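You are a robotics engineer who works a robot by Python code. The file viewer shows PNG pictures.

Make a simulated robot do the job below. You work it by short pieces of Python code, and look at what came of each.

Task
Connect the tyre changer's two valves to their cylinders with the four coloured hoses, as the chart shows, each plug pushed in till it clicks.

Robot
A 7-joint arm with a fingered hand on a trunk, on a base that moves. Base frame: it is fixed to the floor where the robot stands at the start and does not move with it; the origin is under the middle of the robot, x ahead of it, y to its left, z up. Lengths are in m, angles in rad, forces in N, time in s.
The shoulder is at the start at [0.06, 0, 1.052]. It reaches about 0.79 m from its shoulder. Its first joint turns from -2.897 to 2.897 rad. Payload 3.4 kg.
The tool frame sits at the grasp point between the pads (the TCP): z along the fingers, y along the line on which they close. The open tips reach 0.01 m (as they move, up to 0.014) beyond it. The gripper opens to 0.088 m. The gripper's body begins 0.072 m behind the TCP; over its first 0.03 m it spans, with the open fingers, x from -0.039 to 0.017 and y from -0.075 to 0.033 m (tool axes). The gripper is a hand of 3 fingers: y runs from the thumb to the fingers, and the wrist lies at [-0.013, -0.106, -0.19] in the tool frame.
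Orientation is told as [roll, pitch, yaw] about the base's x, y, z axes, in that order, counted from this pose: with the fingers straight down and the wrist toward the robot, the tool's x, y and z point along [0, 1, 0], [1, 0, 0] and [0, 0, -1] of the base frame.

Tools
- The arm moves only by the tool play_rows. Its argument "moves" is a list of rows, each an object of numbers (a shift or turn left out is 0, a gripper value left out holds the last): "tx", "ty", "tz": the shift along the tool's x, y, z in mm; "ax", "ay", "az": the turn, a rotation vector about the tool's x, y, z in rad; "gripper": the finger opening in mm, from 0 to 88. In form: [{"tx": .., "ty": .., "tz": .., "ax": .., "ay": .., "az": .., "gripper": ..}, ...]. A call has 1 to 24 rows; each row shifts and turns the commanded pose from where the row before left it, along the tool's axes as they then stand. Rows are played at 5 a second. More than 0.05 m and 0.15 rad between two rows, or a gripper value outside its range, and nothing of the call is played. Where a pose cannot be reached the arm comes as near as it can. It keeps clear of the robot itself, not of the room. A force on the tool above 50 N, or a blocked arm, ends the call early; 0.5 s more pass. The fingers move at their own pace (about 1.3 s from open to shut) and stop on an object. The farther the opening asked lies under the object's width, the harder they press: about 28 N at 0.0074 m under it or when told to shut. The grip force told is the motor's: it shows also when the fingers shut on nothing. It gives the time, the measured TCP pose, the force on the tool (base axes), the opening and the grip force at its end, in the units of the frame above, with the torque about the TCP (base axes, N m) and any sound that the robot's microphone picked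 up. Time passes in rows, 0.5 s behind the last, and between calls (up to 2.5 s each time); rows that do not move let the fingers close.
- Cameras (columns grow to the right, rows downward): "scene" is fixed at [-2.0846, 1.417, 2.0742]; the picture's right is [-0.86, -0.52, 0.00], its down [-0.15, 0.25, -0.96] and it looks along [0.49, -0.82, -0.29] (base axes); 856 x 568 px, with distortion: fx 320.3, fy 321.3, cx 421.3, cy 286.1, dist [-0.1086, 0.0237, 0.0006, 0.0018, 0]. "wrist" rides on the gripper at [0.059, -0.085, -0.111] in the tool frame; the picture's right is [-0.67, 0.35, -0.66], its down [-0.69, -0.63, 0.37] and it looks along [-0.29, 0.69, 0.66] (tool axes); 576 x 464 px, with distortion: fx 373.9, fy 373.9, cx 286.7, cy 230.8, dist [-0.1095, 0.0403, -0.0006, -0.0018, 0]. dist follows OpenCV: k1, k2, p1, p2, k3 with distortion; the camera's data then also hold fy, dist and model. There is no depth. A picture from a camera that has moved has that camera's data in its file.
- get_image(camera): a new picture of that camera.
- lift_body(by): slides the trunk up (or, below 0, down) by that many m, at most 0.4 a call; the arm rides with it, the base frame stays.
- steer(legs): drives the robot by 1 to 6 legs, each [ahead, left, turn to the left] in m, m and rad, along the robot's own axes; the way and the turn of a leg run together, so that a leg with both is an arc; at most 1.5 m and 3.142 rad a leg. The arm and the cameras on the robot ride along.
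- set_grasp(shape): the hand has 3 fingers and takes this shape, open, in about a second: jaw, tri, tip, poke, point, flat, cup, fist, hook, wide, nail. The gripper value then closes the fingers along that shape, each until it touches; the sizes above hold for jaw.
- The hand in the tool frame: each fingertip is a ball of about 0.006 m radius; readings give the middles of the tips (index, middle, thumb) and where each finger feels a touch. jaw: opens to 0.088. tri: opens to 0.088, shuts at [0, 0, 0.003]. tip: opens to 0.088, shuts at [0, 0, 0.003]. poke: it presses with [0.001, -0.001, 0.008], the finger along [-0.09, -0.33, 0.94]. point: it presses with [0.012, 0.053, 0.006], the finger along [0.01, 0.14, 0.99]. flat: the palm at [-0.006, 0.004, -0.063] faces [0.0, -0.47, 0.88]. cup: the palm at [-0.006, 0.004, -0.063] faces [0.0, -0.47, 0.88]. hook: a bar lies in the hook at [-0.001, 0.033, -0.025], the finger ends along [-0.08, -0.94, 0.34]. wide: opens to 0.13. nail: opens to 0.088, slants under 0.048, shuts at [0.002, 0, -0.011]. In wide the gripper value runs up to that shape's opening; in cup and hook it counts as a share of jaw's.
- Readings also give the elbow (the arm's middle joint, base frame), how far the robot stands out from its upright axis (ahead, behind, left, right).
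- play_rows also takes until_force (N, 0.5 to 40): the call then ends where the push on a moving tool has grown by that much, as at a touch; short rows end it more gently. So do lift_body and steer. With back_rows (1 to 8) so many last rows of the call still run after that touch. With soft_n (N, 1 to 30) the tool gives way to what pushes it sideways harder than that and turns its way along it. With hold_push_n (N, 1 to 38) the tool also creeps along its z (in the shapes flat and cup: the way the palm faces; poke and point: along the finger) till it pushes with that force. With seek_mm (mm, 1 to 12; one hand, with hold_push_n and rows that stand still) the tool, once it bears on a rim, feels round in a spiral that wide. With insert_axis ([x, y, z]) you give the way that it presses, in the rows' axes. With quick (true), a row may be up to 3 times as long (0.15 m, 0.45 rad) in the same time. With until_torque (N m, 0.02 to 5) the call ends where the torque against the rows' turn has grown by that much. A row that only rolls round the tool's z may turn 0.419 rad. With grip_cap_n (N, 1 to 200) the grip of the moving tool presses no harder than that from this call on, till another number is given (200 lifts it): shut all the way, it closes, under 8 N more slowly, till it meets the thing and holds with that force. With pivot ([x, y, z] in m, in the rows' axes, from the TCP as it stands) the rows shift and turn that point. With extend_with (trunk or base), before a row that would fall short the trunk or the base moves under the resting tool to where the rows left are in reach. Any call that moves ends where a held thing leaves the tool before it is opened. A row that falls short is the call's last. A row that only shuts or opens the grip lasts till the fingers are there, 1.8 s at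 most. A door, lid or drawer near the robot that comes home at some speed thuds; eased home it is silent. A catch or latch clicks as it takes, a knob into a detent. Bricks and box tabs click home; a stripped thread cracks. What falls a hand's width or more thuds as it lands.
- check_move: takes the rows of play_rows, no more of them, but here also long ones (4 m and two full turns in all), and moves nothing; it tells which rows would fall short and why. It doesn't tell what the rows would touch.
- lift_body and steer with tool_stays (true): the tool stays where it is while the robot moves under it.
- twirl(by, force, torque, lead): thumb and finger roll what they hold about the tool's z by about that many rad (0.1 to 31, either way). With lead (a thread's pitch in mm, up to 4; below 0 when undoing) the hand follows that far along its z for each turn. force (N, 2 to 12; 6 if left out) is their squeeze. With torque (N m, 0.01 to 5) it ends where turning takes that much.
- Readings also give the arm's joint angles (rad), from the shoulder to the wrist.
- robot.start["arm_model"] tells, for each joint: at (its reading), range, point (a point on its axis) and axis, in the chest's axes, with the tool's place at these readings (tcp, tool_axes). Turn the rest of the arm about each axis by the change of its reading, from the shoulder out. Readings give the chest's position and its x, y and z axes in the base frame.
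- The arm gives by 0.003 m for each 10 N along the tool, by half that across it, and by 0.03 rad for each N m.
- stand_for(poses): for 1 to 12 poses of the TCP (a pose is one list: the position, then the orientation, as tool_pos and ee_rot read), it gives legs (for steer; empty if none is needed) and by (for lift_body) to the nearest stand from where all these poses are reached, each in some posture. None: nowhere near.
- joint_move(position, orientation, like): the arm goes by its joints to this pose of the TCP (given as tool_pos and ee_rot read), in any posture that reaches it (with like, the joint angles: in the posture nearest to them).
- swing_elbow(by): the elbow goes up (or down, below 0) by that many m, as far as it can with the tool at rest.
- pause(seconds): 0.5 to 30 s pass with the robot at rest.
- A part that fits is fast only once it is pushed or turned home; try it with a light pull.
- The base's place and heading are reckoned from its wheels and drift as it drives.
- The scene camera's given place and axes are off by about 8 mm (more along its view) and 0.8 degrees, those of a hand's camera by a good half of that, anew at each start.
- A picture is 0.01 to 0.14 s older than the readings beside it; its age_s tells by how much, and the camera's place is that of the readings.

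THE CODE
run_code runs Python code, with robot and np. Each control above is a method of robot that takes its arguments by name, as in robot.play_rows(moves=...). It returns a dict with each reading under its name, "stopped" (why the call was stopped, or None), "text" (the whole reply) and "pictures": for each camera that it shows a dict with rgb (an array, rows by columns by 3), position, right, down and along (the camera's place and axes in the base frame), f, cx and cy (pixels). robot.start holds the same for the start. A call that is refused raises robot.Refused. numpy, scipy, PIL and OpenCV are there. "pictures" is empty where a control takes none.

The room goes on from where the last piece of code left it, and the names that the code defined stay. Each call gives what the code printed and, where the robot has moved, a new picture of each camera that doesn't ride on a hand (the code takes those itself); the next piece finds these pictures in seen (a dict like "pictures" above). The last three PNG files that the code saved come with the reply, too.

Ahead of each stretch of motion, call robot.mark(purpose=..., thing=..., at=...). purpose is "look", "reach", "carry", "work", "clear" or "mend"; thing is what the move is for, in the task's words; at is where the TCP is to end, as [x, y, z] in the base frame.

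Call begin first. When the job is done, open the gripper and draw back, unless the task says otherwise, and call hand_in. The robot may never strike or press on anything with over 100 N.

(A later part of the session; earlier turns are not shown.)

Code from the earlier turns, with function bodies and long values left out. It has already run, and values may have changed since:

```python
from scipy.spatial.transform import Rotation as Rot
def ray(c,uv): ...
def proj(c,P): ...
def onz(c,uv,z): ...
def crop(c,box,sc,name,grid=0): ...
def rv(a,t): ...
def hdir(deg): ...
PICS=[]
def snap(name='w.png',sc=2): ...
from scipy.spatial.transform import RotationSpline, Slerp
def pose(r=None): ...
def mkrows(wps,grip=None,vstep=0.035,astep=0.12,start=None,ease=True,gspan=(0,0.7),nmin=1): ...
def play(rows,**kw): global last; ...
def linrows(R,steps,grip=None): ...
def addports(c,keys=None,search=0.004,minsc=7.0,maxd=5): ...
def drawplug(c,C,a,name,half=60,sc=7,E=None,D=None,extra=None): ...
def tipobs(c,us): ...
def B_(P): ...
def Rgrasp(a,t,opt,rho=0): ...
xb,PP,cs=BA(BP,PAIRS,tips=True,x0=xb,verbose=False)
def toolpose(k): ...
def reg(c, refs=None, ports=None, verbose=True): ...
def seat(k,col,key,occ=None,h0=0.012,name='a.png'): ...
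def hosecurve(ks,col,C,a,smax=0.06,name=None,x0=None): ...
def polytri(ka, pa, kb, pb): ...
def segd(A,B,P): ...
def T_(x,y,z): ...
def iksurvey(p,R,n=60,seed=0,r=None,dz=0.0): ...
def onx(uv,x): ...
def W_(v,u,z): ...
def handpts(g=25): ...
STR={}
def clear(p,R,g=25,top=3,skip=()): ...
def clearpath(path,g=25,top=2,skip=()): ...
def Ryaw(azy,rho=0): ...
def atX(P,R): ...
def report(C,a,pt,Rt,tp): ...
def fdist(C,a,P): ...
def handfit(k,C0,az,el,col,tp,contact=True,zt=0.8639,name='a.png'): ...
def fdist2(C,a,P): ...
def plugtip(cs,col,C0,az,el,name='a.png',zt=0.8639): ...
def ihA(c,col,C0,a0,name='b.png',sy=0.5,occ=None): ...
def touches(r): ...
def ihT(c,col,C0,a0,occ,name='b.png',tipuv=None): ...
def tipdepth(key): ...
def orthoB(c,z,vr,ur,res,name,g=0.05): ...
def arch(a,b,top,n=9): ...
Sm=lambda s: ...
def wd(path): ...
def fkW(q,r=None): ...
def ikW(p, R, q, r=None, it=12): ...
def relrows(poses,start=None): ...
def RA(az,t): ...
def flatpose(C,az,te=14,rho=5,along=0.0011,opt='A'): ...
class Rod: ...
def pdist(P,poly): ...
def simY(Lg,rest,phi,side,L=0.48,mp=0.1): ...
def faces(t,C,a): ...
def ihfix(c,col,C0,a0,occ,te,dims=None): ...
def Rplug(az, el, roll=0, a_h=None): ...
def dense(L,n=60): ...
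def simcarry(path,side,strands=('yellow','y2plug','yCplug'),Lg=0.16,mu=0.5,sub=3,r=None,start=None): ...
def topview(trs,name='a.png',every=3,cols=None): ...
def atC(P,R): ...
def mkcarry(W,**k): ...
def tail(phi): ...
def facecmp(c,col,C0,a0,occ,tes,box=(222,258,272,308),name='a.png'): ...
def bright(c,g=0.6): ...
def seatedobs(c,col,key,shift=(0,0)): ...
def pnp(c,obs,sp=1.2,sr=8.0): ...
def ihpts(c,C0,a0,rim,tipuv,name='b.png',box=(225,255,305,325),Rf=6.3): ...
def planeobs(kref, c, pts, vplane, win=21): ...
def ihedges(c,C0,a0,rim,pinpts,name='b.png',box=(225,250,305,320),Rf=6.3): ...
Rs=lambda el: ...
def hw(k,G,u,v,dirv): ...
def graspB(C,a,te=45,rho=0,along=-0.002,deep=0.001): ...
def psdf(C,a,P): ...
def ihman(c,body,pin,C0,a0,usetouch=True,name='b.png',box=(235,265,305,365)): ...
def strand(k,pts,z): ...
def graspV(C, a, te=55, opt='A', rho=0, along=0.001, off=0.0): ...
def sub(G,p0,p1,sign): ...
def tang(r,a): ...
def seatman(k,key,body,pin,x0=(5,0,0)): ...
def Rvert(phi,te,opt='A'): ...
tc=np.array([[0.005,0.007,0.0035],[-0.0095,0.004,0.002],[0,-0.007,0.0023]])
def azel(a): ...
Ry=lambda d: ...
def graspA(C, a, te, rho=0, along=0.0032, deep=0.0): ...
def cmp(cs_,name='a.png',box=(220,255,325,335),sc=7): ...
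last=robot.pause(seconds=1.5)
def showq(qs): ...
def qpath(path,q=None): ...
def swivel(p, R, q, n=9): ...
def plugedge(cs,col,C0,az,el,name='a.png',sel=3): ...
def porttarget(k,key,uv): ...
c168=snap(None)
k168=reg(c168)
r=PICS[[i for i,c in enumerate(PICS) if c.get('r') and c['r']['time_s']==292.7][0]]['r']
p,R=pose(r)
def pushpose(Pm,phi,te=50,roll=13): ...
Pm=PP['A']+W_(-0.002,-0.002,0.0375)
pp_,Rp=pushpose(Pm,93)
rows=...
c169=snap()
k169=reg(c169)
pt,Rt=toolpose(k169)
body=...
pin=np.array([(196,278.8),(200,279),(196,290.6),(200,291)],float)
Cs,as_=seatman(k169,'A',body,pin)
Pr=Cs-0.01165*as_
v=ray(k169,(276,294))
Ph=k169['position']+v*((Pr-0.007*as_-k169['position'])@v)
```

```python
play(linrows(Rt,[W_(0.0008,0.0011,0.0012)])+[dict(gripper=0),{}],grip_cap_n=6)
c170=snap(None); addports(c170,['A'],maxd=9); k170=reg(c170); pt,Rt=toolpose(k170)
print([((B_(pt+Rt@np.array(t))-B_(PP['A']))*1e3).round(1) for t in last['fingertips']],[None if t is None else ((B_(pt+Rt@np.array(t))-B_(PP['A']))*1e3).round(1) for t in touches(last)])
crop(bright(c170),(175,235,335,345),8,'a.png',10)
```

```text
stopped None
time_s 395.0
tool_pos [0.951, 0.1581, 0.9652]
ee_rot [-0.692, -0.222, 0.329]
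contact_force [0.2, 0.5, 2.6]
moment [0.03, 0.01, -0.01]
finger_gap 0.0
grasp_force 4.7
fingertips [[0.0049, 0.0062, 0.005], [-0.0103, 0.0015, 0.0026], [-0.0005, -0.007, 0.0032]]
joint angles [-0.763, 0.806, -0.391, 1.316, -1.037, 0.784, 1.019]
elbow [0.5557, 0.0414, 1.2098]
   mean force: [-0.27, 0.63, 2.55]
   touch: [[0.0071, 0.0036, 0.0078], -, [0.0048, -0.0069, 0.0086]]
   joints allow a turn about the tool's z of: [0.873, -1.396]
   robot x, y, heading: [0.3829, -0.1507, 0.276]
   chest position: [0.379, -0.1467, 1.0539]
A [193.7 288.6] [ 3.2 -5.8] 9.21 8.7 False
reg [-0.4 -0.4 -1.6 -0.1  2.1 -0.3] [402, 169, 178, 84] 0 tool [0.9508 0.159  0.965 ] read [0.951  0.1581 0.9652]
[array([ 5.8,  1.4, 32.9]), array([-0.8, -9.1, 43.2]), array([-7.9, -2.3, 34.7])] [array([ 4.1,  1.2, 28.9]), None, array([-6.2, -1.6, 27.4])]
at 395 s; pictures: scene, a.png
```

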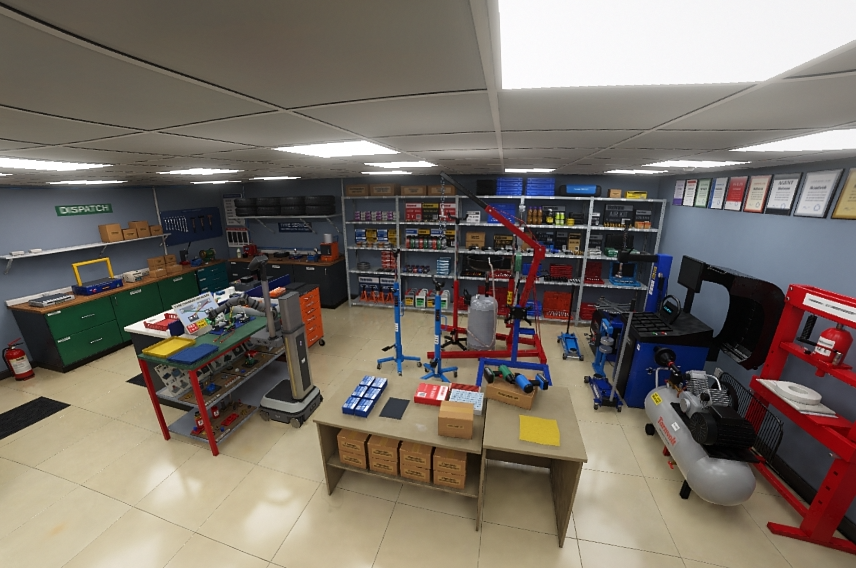

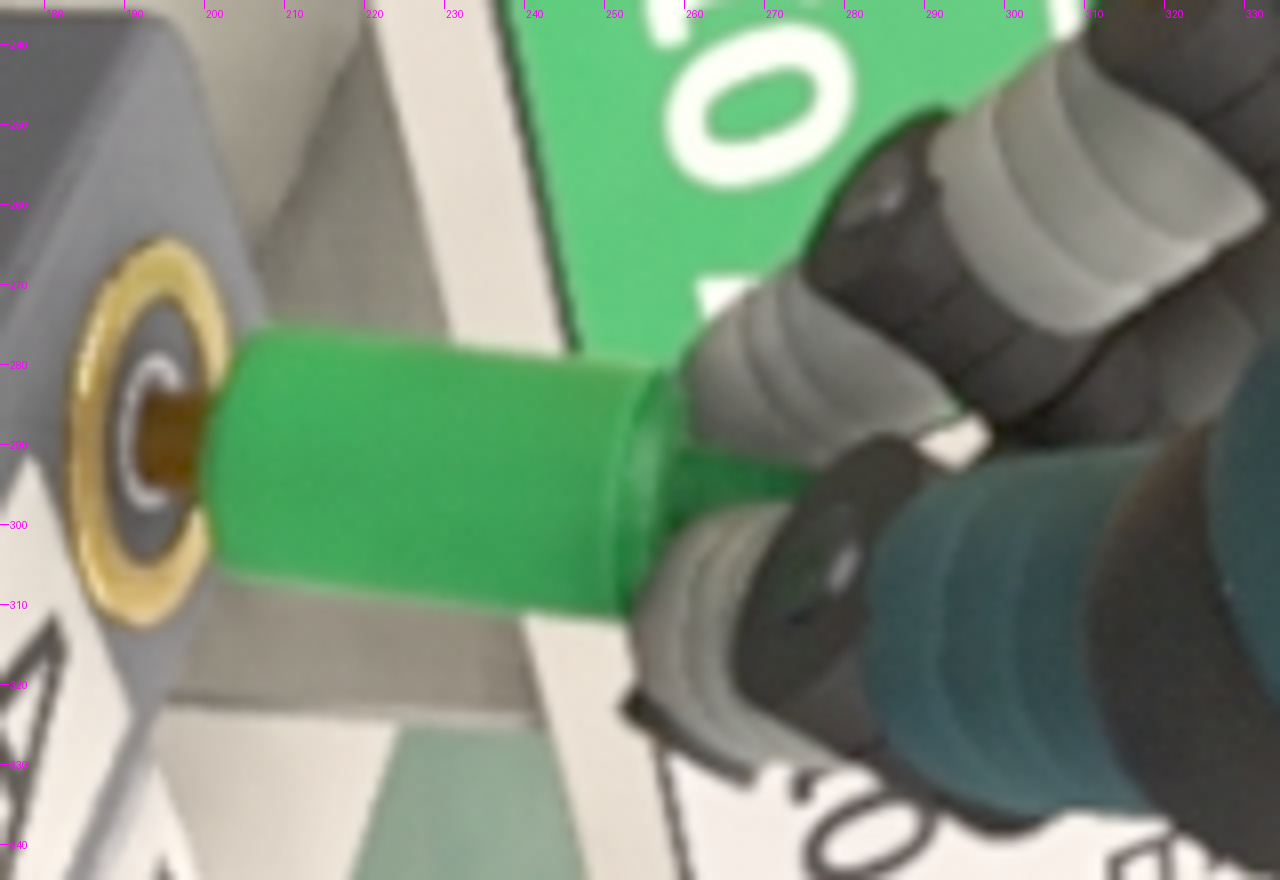

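```python
robot.mark(purpose='work',thing='green hose plug, pushed home in port A',at=[float(x) for x in pt+[0,0,-0.006]])
play(linrows(Rt,[(0,0,-0.0015)]*7),until_force=20)
c171=snap(None); crop(bright(c171),(175,235,335,345),8,'a.png',10)
```

```text
stopped None
time_s 396.7
tool_pos [0.9497, 0.1589, 0.9629]
ee_rot [-0.695, -0.226, 0.331]
contact_force [0.1, 0.6, 15.4]
moment [0.0, -0.02, 0.06]
finger_gap 0.0
grasp_force 4.3
fingertips [[0.0057, 0.0069, 0.0045], [-0.0103, 0.0015, 0.0026], [-0.0007, -0.0061, 0.0026]]
joint angles [-0.766, 0.82, -0.396, 1.312, -1.044, 0.782, 1.031]
elbow [0.5549, 0.0466, 1.2086]
   touch: [[0.006, 0.0037, 0.0073], -, [0.0047, -0.006, 0.0063]]
   joints allow a turn about the tool's z of: [0.873, -1.396]
   robot x, y, heading: [0.3829, -0.1507, 0.276]
   chest position: [0.3776, -0.1461, 1.0536]
at 397 s; pictures: scene, a.png
```

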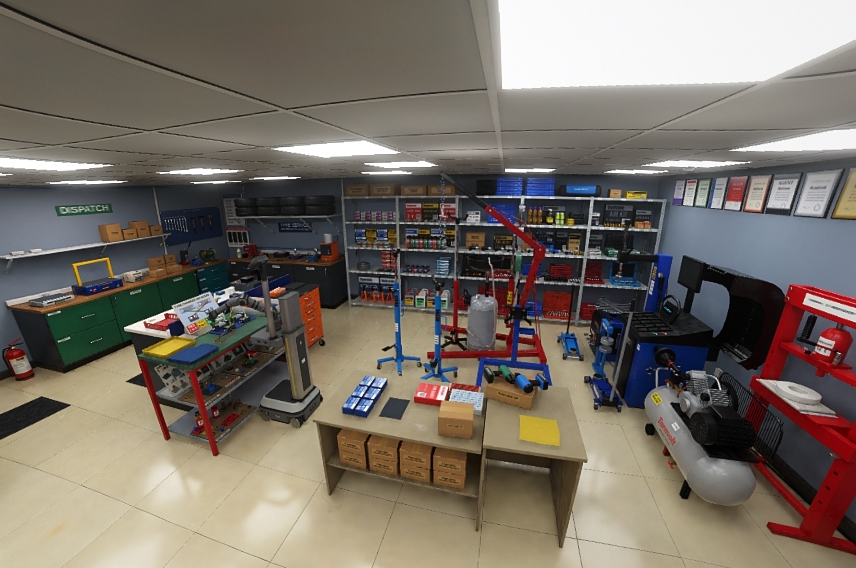

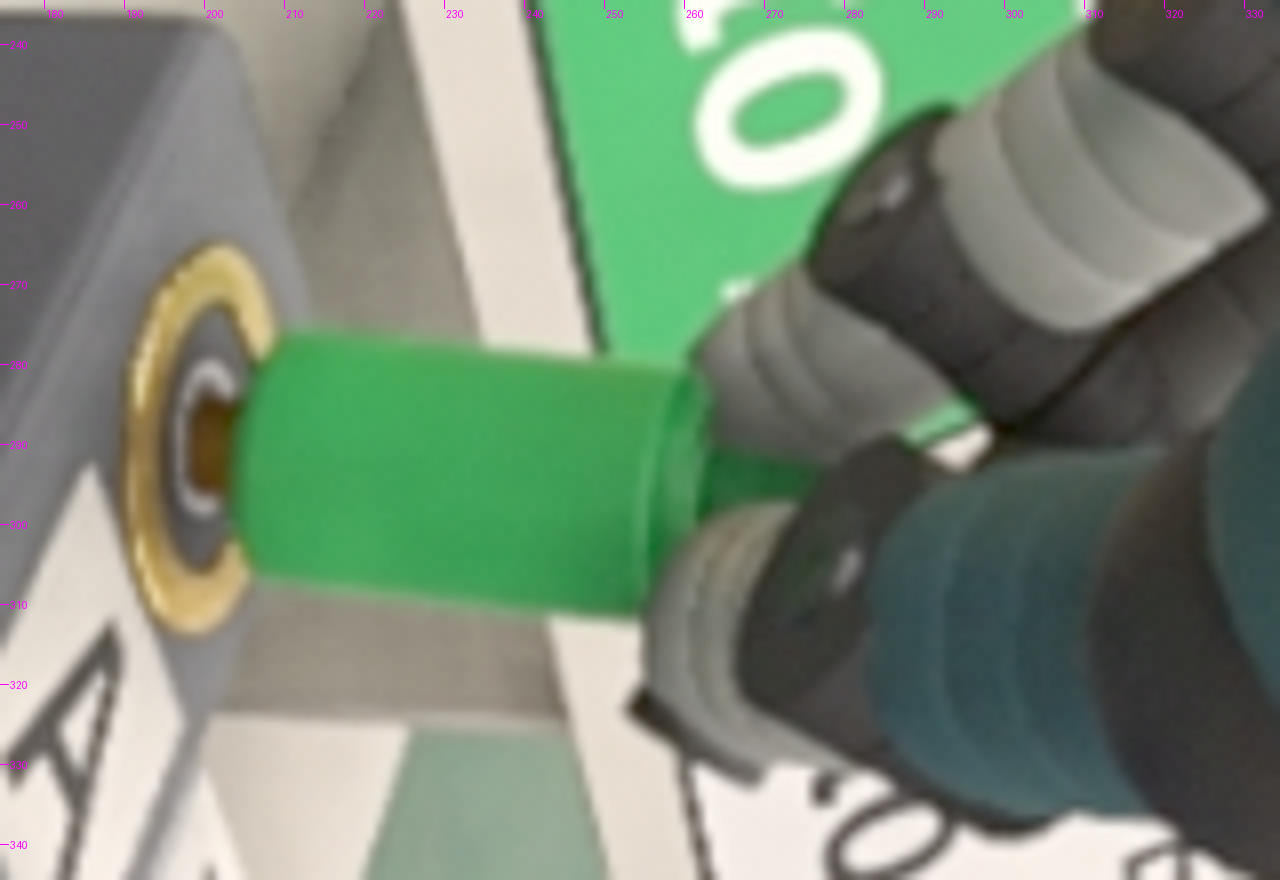

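```python
play(linrows(Rt,[(0,0,-0.0015)]*5),until_force=14)
c172=snap(None); crop(bright(c172),(175,235,335,345),8,'a.png',10)
```

```text
stopped None
time_s 398.0
tool_pos [0.9506, 0.1588, 0.9574]
ee_rot [-0.695, -0.231, 0.33]
contact_force [1.3, 2.0, 20.4]
moment [0.04, -0.04, -0.01]
finger_gap 0.0
grasp_force 4.3
fingertips [[0.0057, 0.0069, 0.0045], [-0.0103, 0.0015, 0.0026], [-0.0002, -0.0053, 0.0024]]
joint angles [-0.768, 0.833, -0.398, 1.312, -1.049, 0.777, 1.047]
elbow [0.5547, 0.0457, 1.2062]
   touch: [[0.0054, 0.0046, 0.0055], -, [0.0027, -0.0057, 0.0058]]
   joints allow a turn about the tool's z of: [0.873, -1.396]
   robot x, y, heading: [0.3829, -0.1507, 0.276]
   chest position: [0.3772, -0.1461, 1.0536]
   heard: snap
at 398 s; pictures: scene, a.png
```

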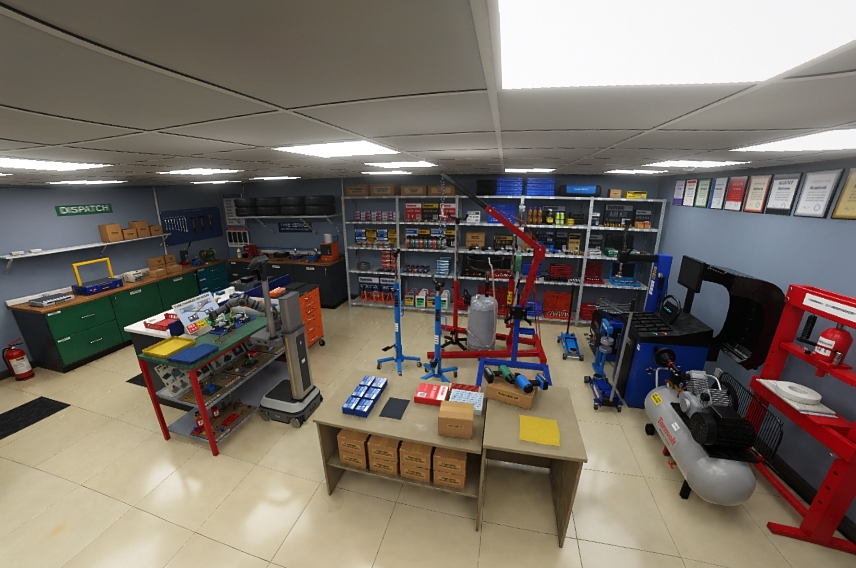

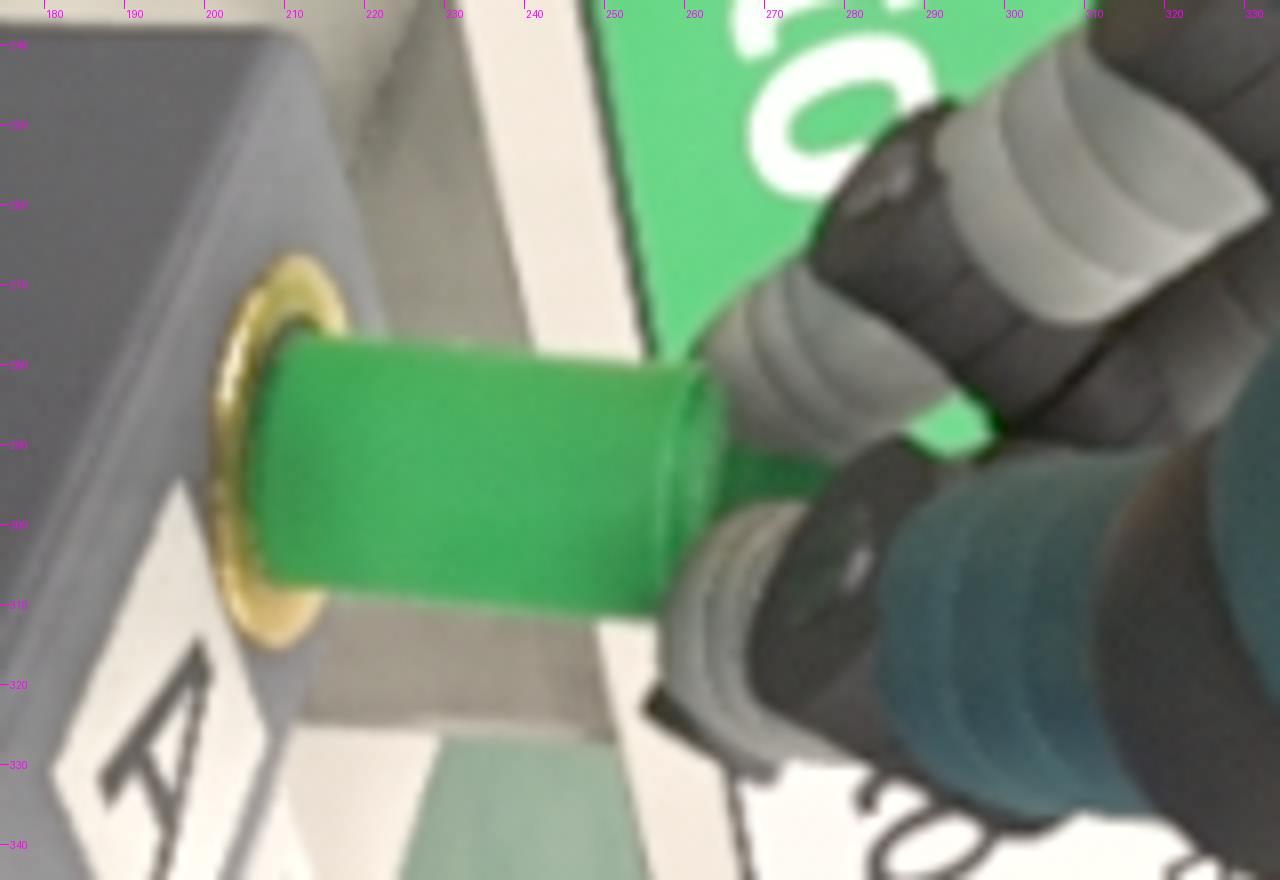

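```python
robot.mark(purpose='work',thing='light pull on the green hose at port A',at=[float(x) for x in np.array(last['tool_pos'])+[0,0,0.008]])
play(linrows(Rt,[(0,0,0.004)]*3)+[dict(gripper=0)]+linrows(Rt,[(0,0,0.002)]*4)+[{},{}],grip_cap_n=14)
c173=snap(None); crop(bright(c173),(175,235,335,345),8,'a.png',10)
```

```text
stopped None
time_s 400.6
tool_pos [0.9516, 0.1581, 0.9647]
ee_rot [-0.694, -0.218, 0.33]
contact_force [0.5, 1.5, -4.4]
moment [0.04, -0.04, -0.03]
finger_gap 0.0
grasp_force 13.8
fingertips [[0.0077, 0.0053, 0.004], [-0.0089, 0.0005, 0.0018], [0.002, -0.0069, 0.0039]]
joint angles [-0.761, 0.808, -0.391, 1.312, -1.033, 0.785, 1.011]
elbow [0.5545, 0.0431, 1.2112]
   mean force: [-0.28, 1.34, -5.66]
   joints allow a turn about the tool's z of: [0.873, -1.396]
   robot x, y, heading: [0.3829, -0.1507, 0.276]
   chest position: [0.3794, -0.1458, 1.0538]
at 401 s; pictures: scene, a.png
```

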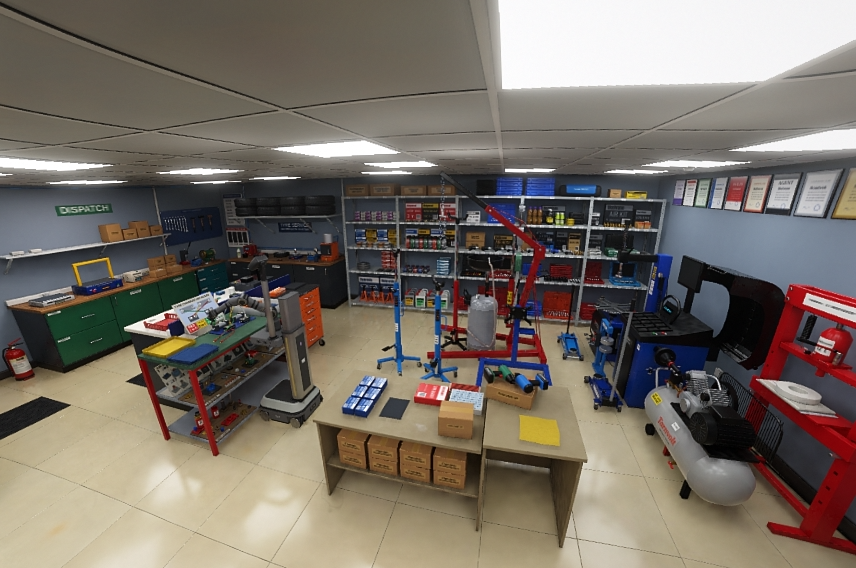

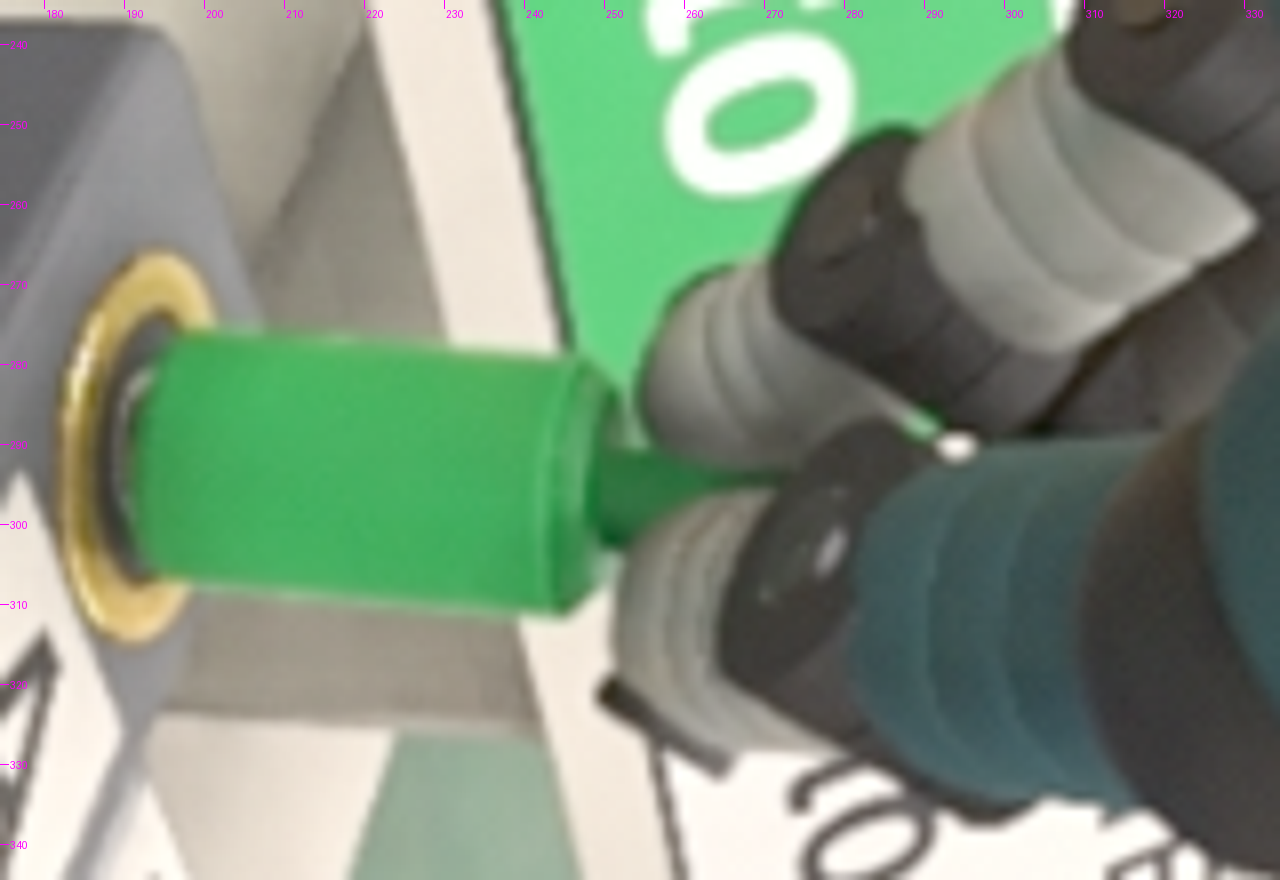

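```python
play(linrows(Rt,[(0,0,-0.004)]*2+[(0,0,-0.002)]*4),until_force=14)
c174=snap(None); crop(bright(c174),(175,235,335,345),8,'a.png',10)
g=robot.get_image(camera='scene'); cs=g['pictures']['scene']; crop(cs,(195,290,265,350),14,'s.png',10)
```

```text
stopped stopped in row 6: the force on the tool changed by as much as was asked; the commanded pose now lies on the row's line, as far along as the tool got
time_s 403.4
tool_pos [0.951, 0.1604, 0.9609]
ee_rot [-0.698, -0.227, 0.33]
contact_force [1.2, 1.9, 3.6]
moment [0.04, -0.05, -0.02]
finger_gap 0.0
grasp_force 4.6
fingertips [[0.0066, 0.0066, 0.0039], [-0.0086, 0.0012, 0.0026], [0.001, -0.0068, 0.0032]]
joint angles [-0.768, 0.826, -0.398, 1.311, -1.042, 0.782, 1.033]
elbow [0.5519, 0.0471, 1.2086]
   touch: [[0.0094, 0.0023, 0.0072], -, [0.0056, -0.007, 0.0079]]
   joints allow a turn about the tool's z of: [0.873, -1.396]
   robot x, y, heading: [0.3829, -0.1507, 0.276]
   chest position: [0.3785, -0.1461, 1.054]
   stopped in row 6: the force on the tool changed by as much as was asked; the commanded pose now lies on the row's line, as far along as the tool got
at 404 s; pictures: scene, a.png, s.png
```

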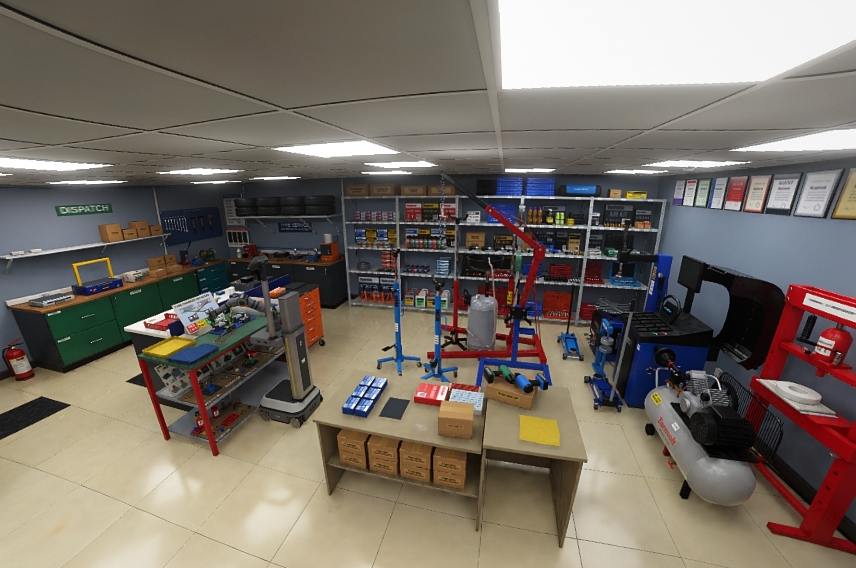

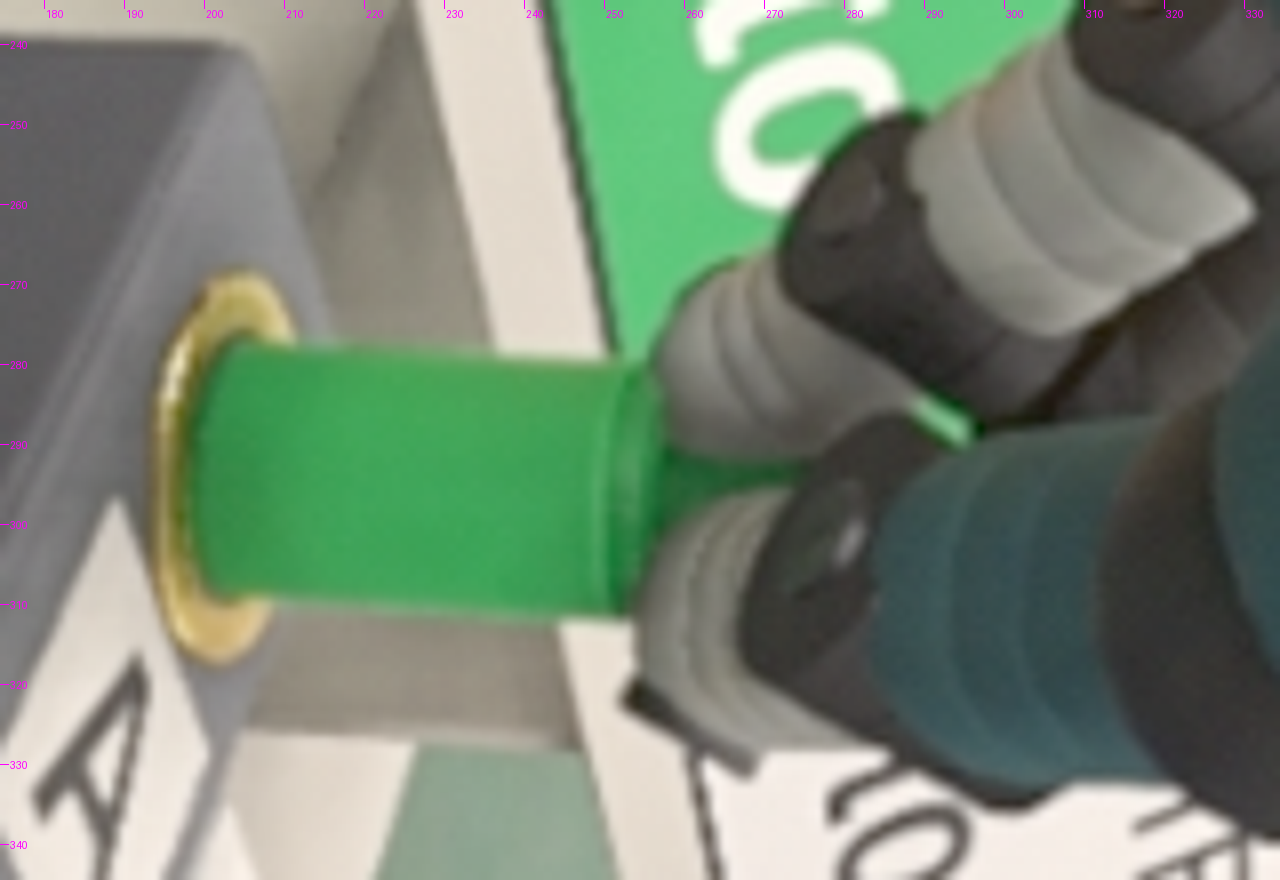

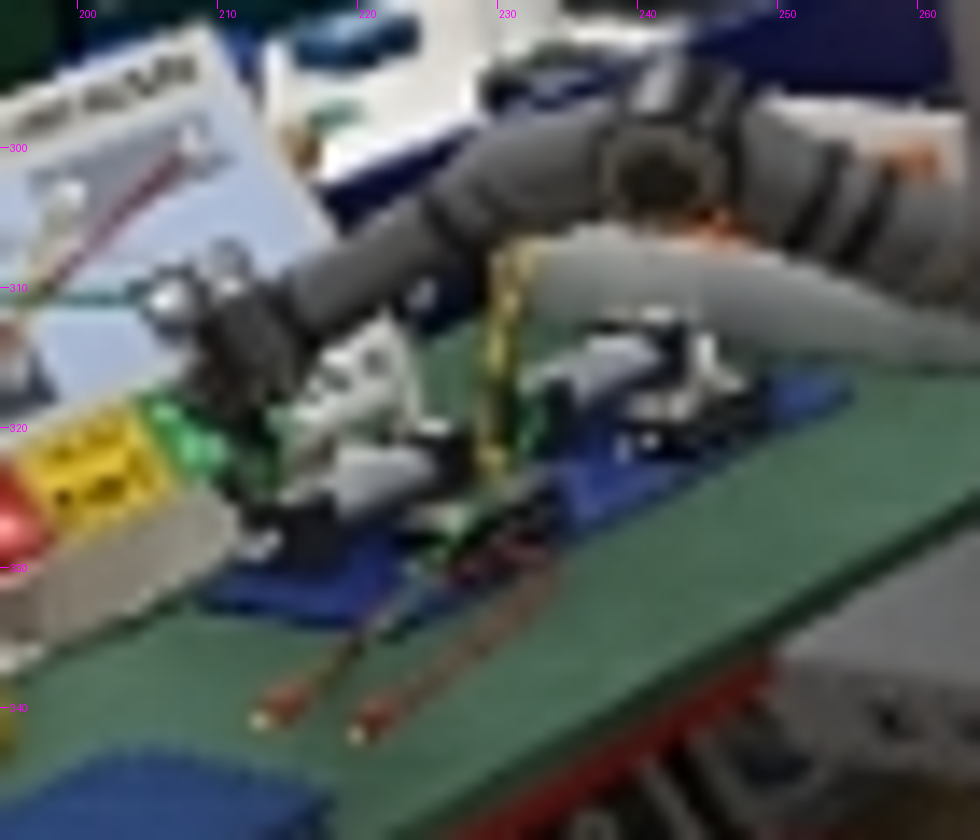

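```python
k174=reg(c174,verbose=False); pt,Rt=toolpose(k174)
STR['gAplug']=(np.array([PP['A'],PP['A']+[0,0,0.025]]),0.007)
STR['green']=(np.array([W_(*w) for w in ((0.9595,-0.1097,0.95),(0.95,-0.12,0.99),(0.915,-0.15,1.025),(0.865,-0.185,1.02),(0.815,-0.19,0.985),(0.795,-0.14,0.935),(0.79,-0.08,0.90),(0.79,-0.03,0.875))]),0.003)
Rh=Rgrasp(hdir(72+16),5,'A',0); sl=Slerp([0,1],Rot.from_matrix([Rt,Rh]))
wp=[(W_(0.957,-0.08,0.972),sl(0.08).as_matrix()),(W_(0.91,-0.015,0.985),sl(0.55).as_matrix()),(W_(0.815,0.015,0.96),Rh)]
rows=[dict(gripper=25,**{k:v for k,v in linrows(Rt,[(0,0,0.002)])[0].items()})]+mkrows(wp,start=(pt+[0,0,0.002],Rt),vstep=0.025,astep=0.1); path=mkrows.path; print(len(rows)); clearpath(path[::2],g=25,top=2); print(qpath(path)[-1].round(2))
robot.mark(purpose='clear',thing='green hose at port A',at=[float(x) for x in path[-1][0]])
play(rows)
c175=snap(); addports(c175); k175=reg(c175); pt,Rt=toolpose(k175); print(B_(pt))
g=robot.get_image(camera='scene'); cs=g['pictures']['scene']; crop(cs,(195,290,265,350),14,'s.png',10)
```

```text
13
[ 0.959  -0.0983  0.9661] [(np.float64(9.2), 'gAplug', 'thumb'), (np.float64(10.8), 'green', 'thumb')]
[ 0.9517 -0.064   0.976 ] [(np.float64(24.6), 'chart', 'index'), (np.float64(34.5), 'gAplug', 'middle')]
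[ 0.9326 -0.0315  0.9829] [(np.float64(42.4), 'chart', 'index'), (np.float64(62.0), 'gAplug', 'middle')]
[ 0.9039 -0.0128  0.9848] [(np.float64(70.2), 'chart', 'index'), (np.float64(84.1), 'rodA', 'middle')]
[ 8.666e-01 -5.000e-04  9.778e-01] [(np.float64(94.0), 'cylAB', 'middle'), (np.float64(96.8), 'rodA', 'middle')]
[0.8257 0.0119 0.9641] [(np.float64(91.1), 'green', 'thumb'), (np.float64(93.3), 'table', 'middle')]
[-0.99  0.42 -0.37  1.72 -0.57  0.67  1.42]
stopped None
time_s 406.9
tool_pos [0.7775, 0.2372, 0.9582]
ee_rot [0.086, 0.011, -0.037]
contact_force [-0.2, 0.0, 0.3]
moment [0.05, 0.0, 0.02]
finger_gap 0.0247
grasp_force 0.0
fingertips [[0.0047, 0.018, 0.0028], [-0.009, 0.02, 0.0025], [0.0006, -0.0185, 0.0028]]
joint angles [-0.862, 0.405, -0.211, 1.723, -0.648, 0.698, 1.468]
elbow [0.5003, -0.0118, 1.2801]
   joints allow a turn about the tool's z of: [1.571, -0.698]
   robot x, y, heading: [0.3829, -0.1507, 0.276]
   chest position: [0.3785, -0.1461, 1.0542]
p2 [466.  350.6] [16.8 -5.6] 0.0 13.3 False
reg [ 0.4  0.3 -0.4  0.4  0.5 -0.6] [97, 90, 91, 110] 0 tool [0.7775 0.2366 0.9589] read [0.7775 0.2372 0.9582]
[0.8126 0.0132 0.9589]
at 407 s; pictures: scene, w.png, s.png
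```

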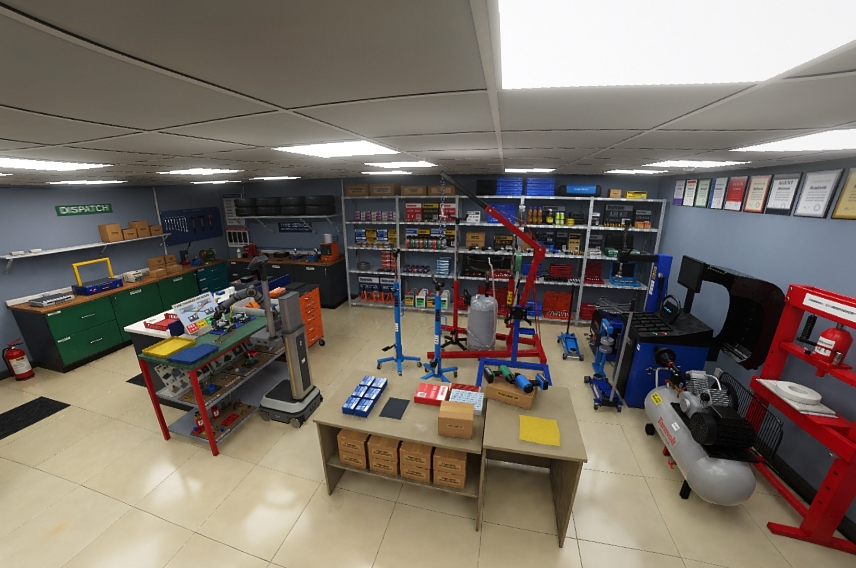

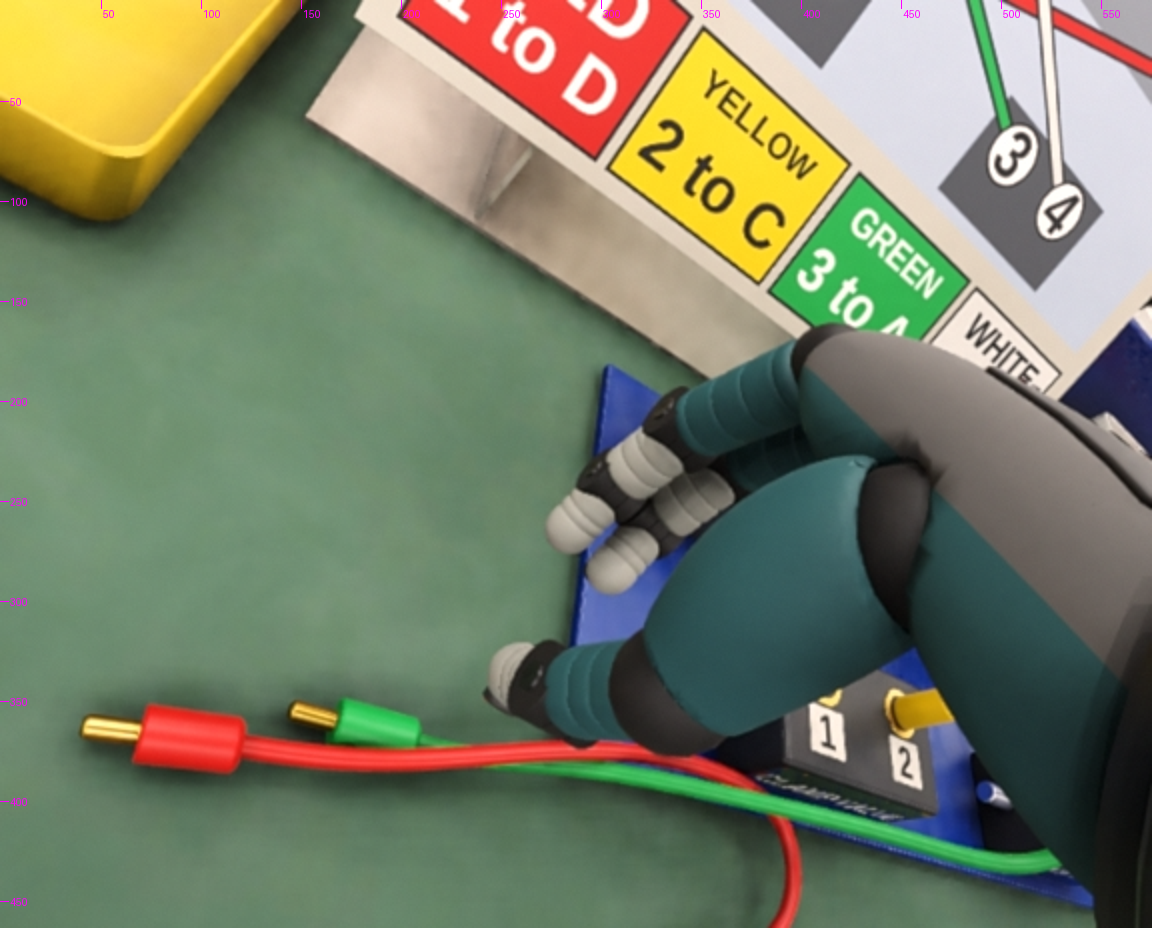

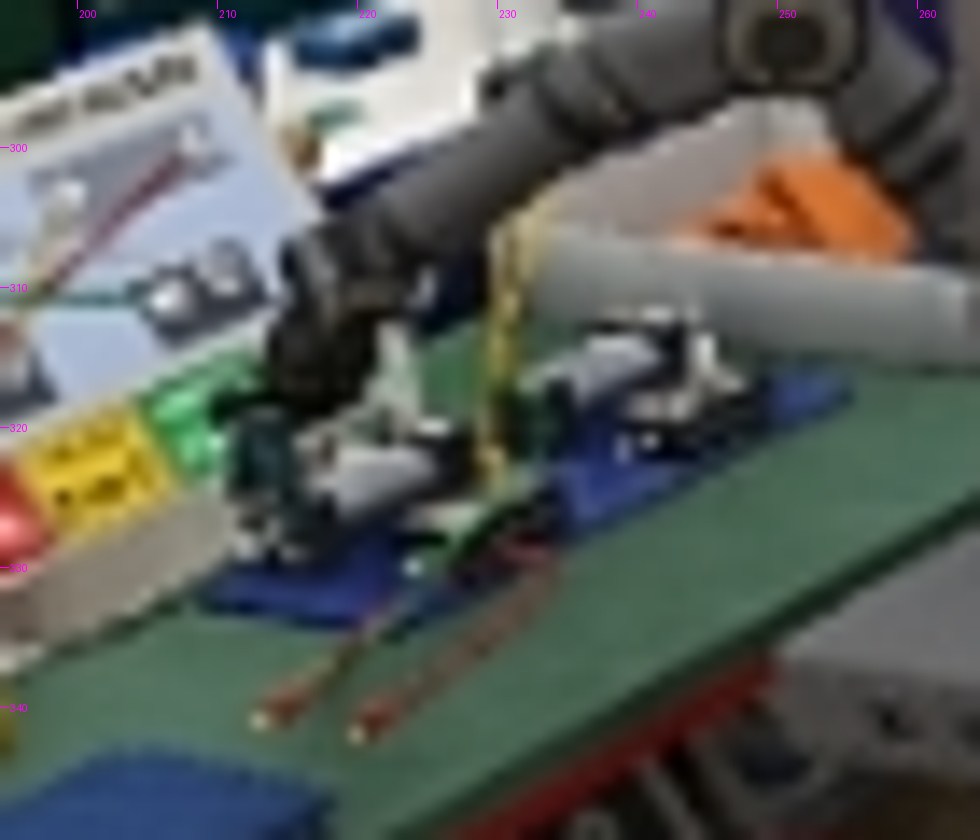

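```python
C0=onz(k175,(95,369),0.870); T0=onz(k175,(41,364),0.866); d=T0-C0; az0=np.degrees(np.arctan2(d[1],d[0])); print(B_(C0),az0-16,np.linalg.norm(d))
Cr,azr,elr=plugedge([k175],'red',C0,az0,-8,name='a.png',sel=8)
C0=onz(k175,(188,361),0.872); T0=onz(k175,(145,355),0.864); d=T0-C0; az0=np.degrees(np.arctan2(d[1],d[0])); print(B_(C0),az0-16,np.linalg.norm(d))
Cg,azg,elg=plugedge([k175],'green',C0,az0,-15,name='b.png',sel=8)
for z in (0.866,0.88,0.90): print(z,'red',[B_(onz(k175,u,z)).round(3).tolist() for u in ((160,379),(240,376),(310,376),(370,390),(396,430))])
for z in (0.88,0.91,0.95): print(z,'green',[B_(onz(k175,u,z)).round(3).tolist() for u in ((240,378),(320,388),(400,405),(480,427),(520,431))])
```

```text
[0.7844 0.0589 0.87  ] 99.32399607755488 0.0242187238470921
plug [0.7376 0.2727 0.8706] [0.7842 0.0589 0.8706] az 113.1 el -10.2 err 0.181
[0.8016 0.0133 0.872 ] 94.57647349935 0.023745122112993126
plug [0.7672 0.2331 0.8718] [0.8017 0.0126 0.8718] az 110.9 el -18.4 err 0.443
0.866 red [[0.789, 0.024, 0.866], [0.804, -0.024, 0.866], [0.817, -0.08, 0.866], [0.821, -0.142, 0.866], [0.796, -0.172, 0.866]]
0.88 red [[0.786, 0.029, 0.88], [0.8, -0.017, 0.88], [0.813, -0.069, 0.88], [0.816, -0.126, 0.88], [0.793, -0.155, 0.88]]
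0.9 red [[0.782, 0.035, 0.9], [0.794, -0.006, 0.9], [0.806, -0.052, 0.9], [0.809, -0.105, 0.9], [0.788, -0.13, 0.9]]
0.88 green [[0.799, -0.017, 0.88], [0.807, -0.078, 0.88], [0.812, -0.161, 0.88], [0.813, -0.28, 0.88], [0.821, -0.364, 0.88]]
0.91 green [[0.791, -0.001, 0.91], [0.798, -0.052, 0.91], [0.802, -0.123, 0.91], [0.803, -0.224, 0.91], [0.81, -0.295, 0.91]]
0.95 green [[0.78, 0.021, 0.95], [0.785, -0.018, 0.95], [0.788, -0.072, 0.95], [0.789, -0.149, 0.95], [0.794, -0.203, 0.95]]
at 407 s; pictures: a.png, b.png
```

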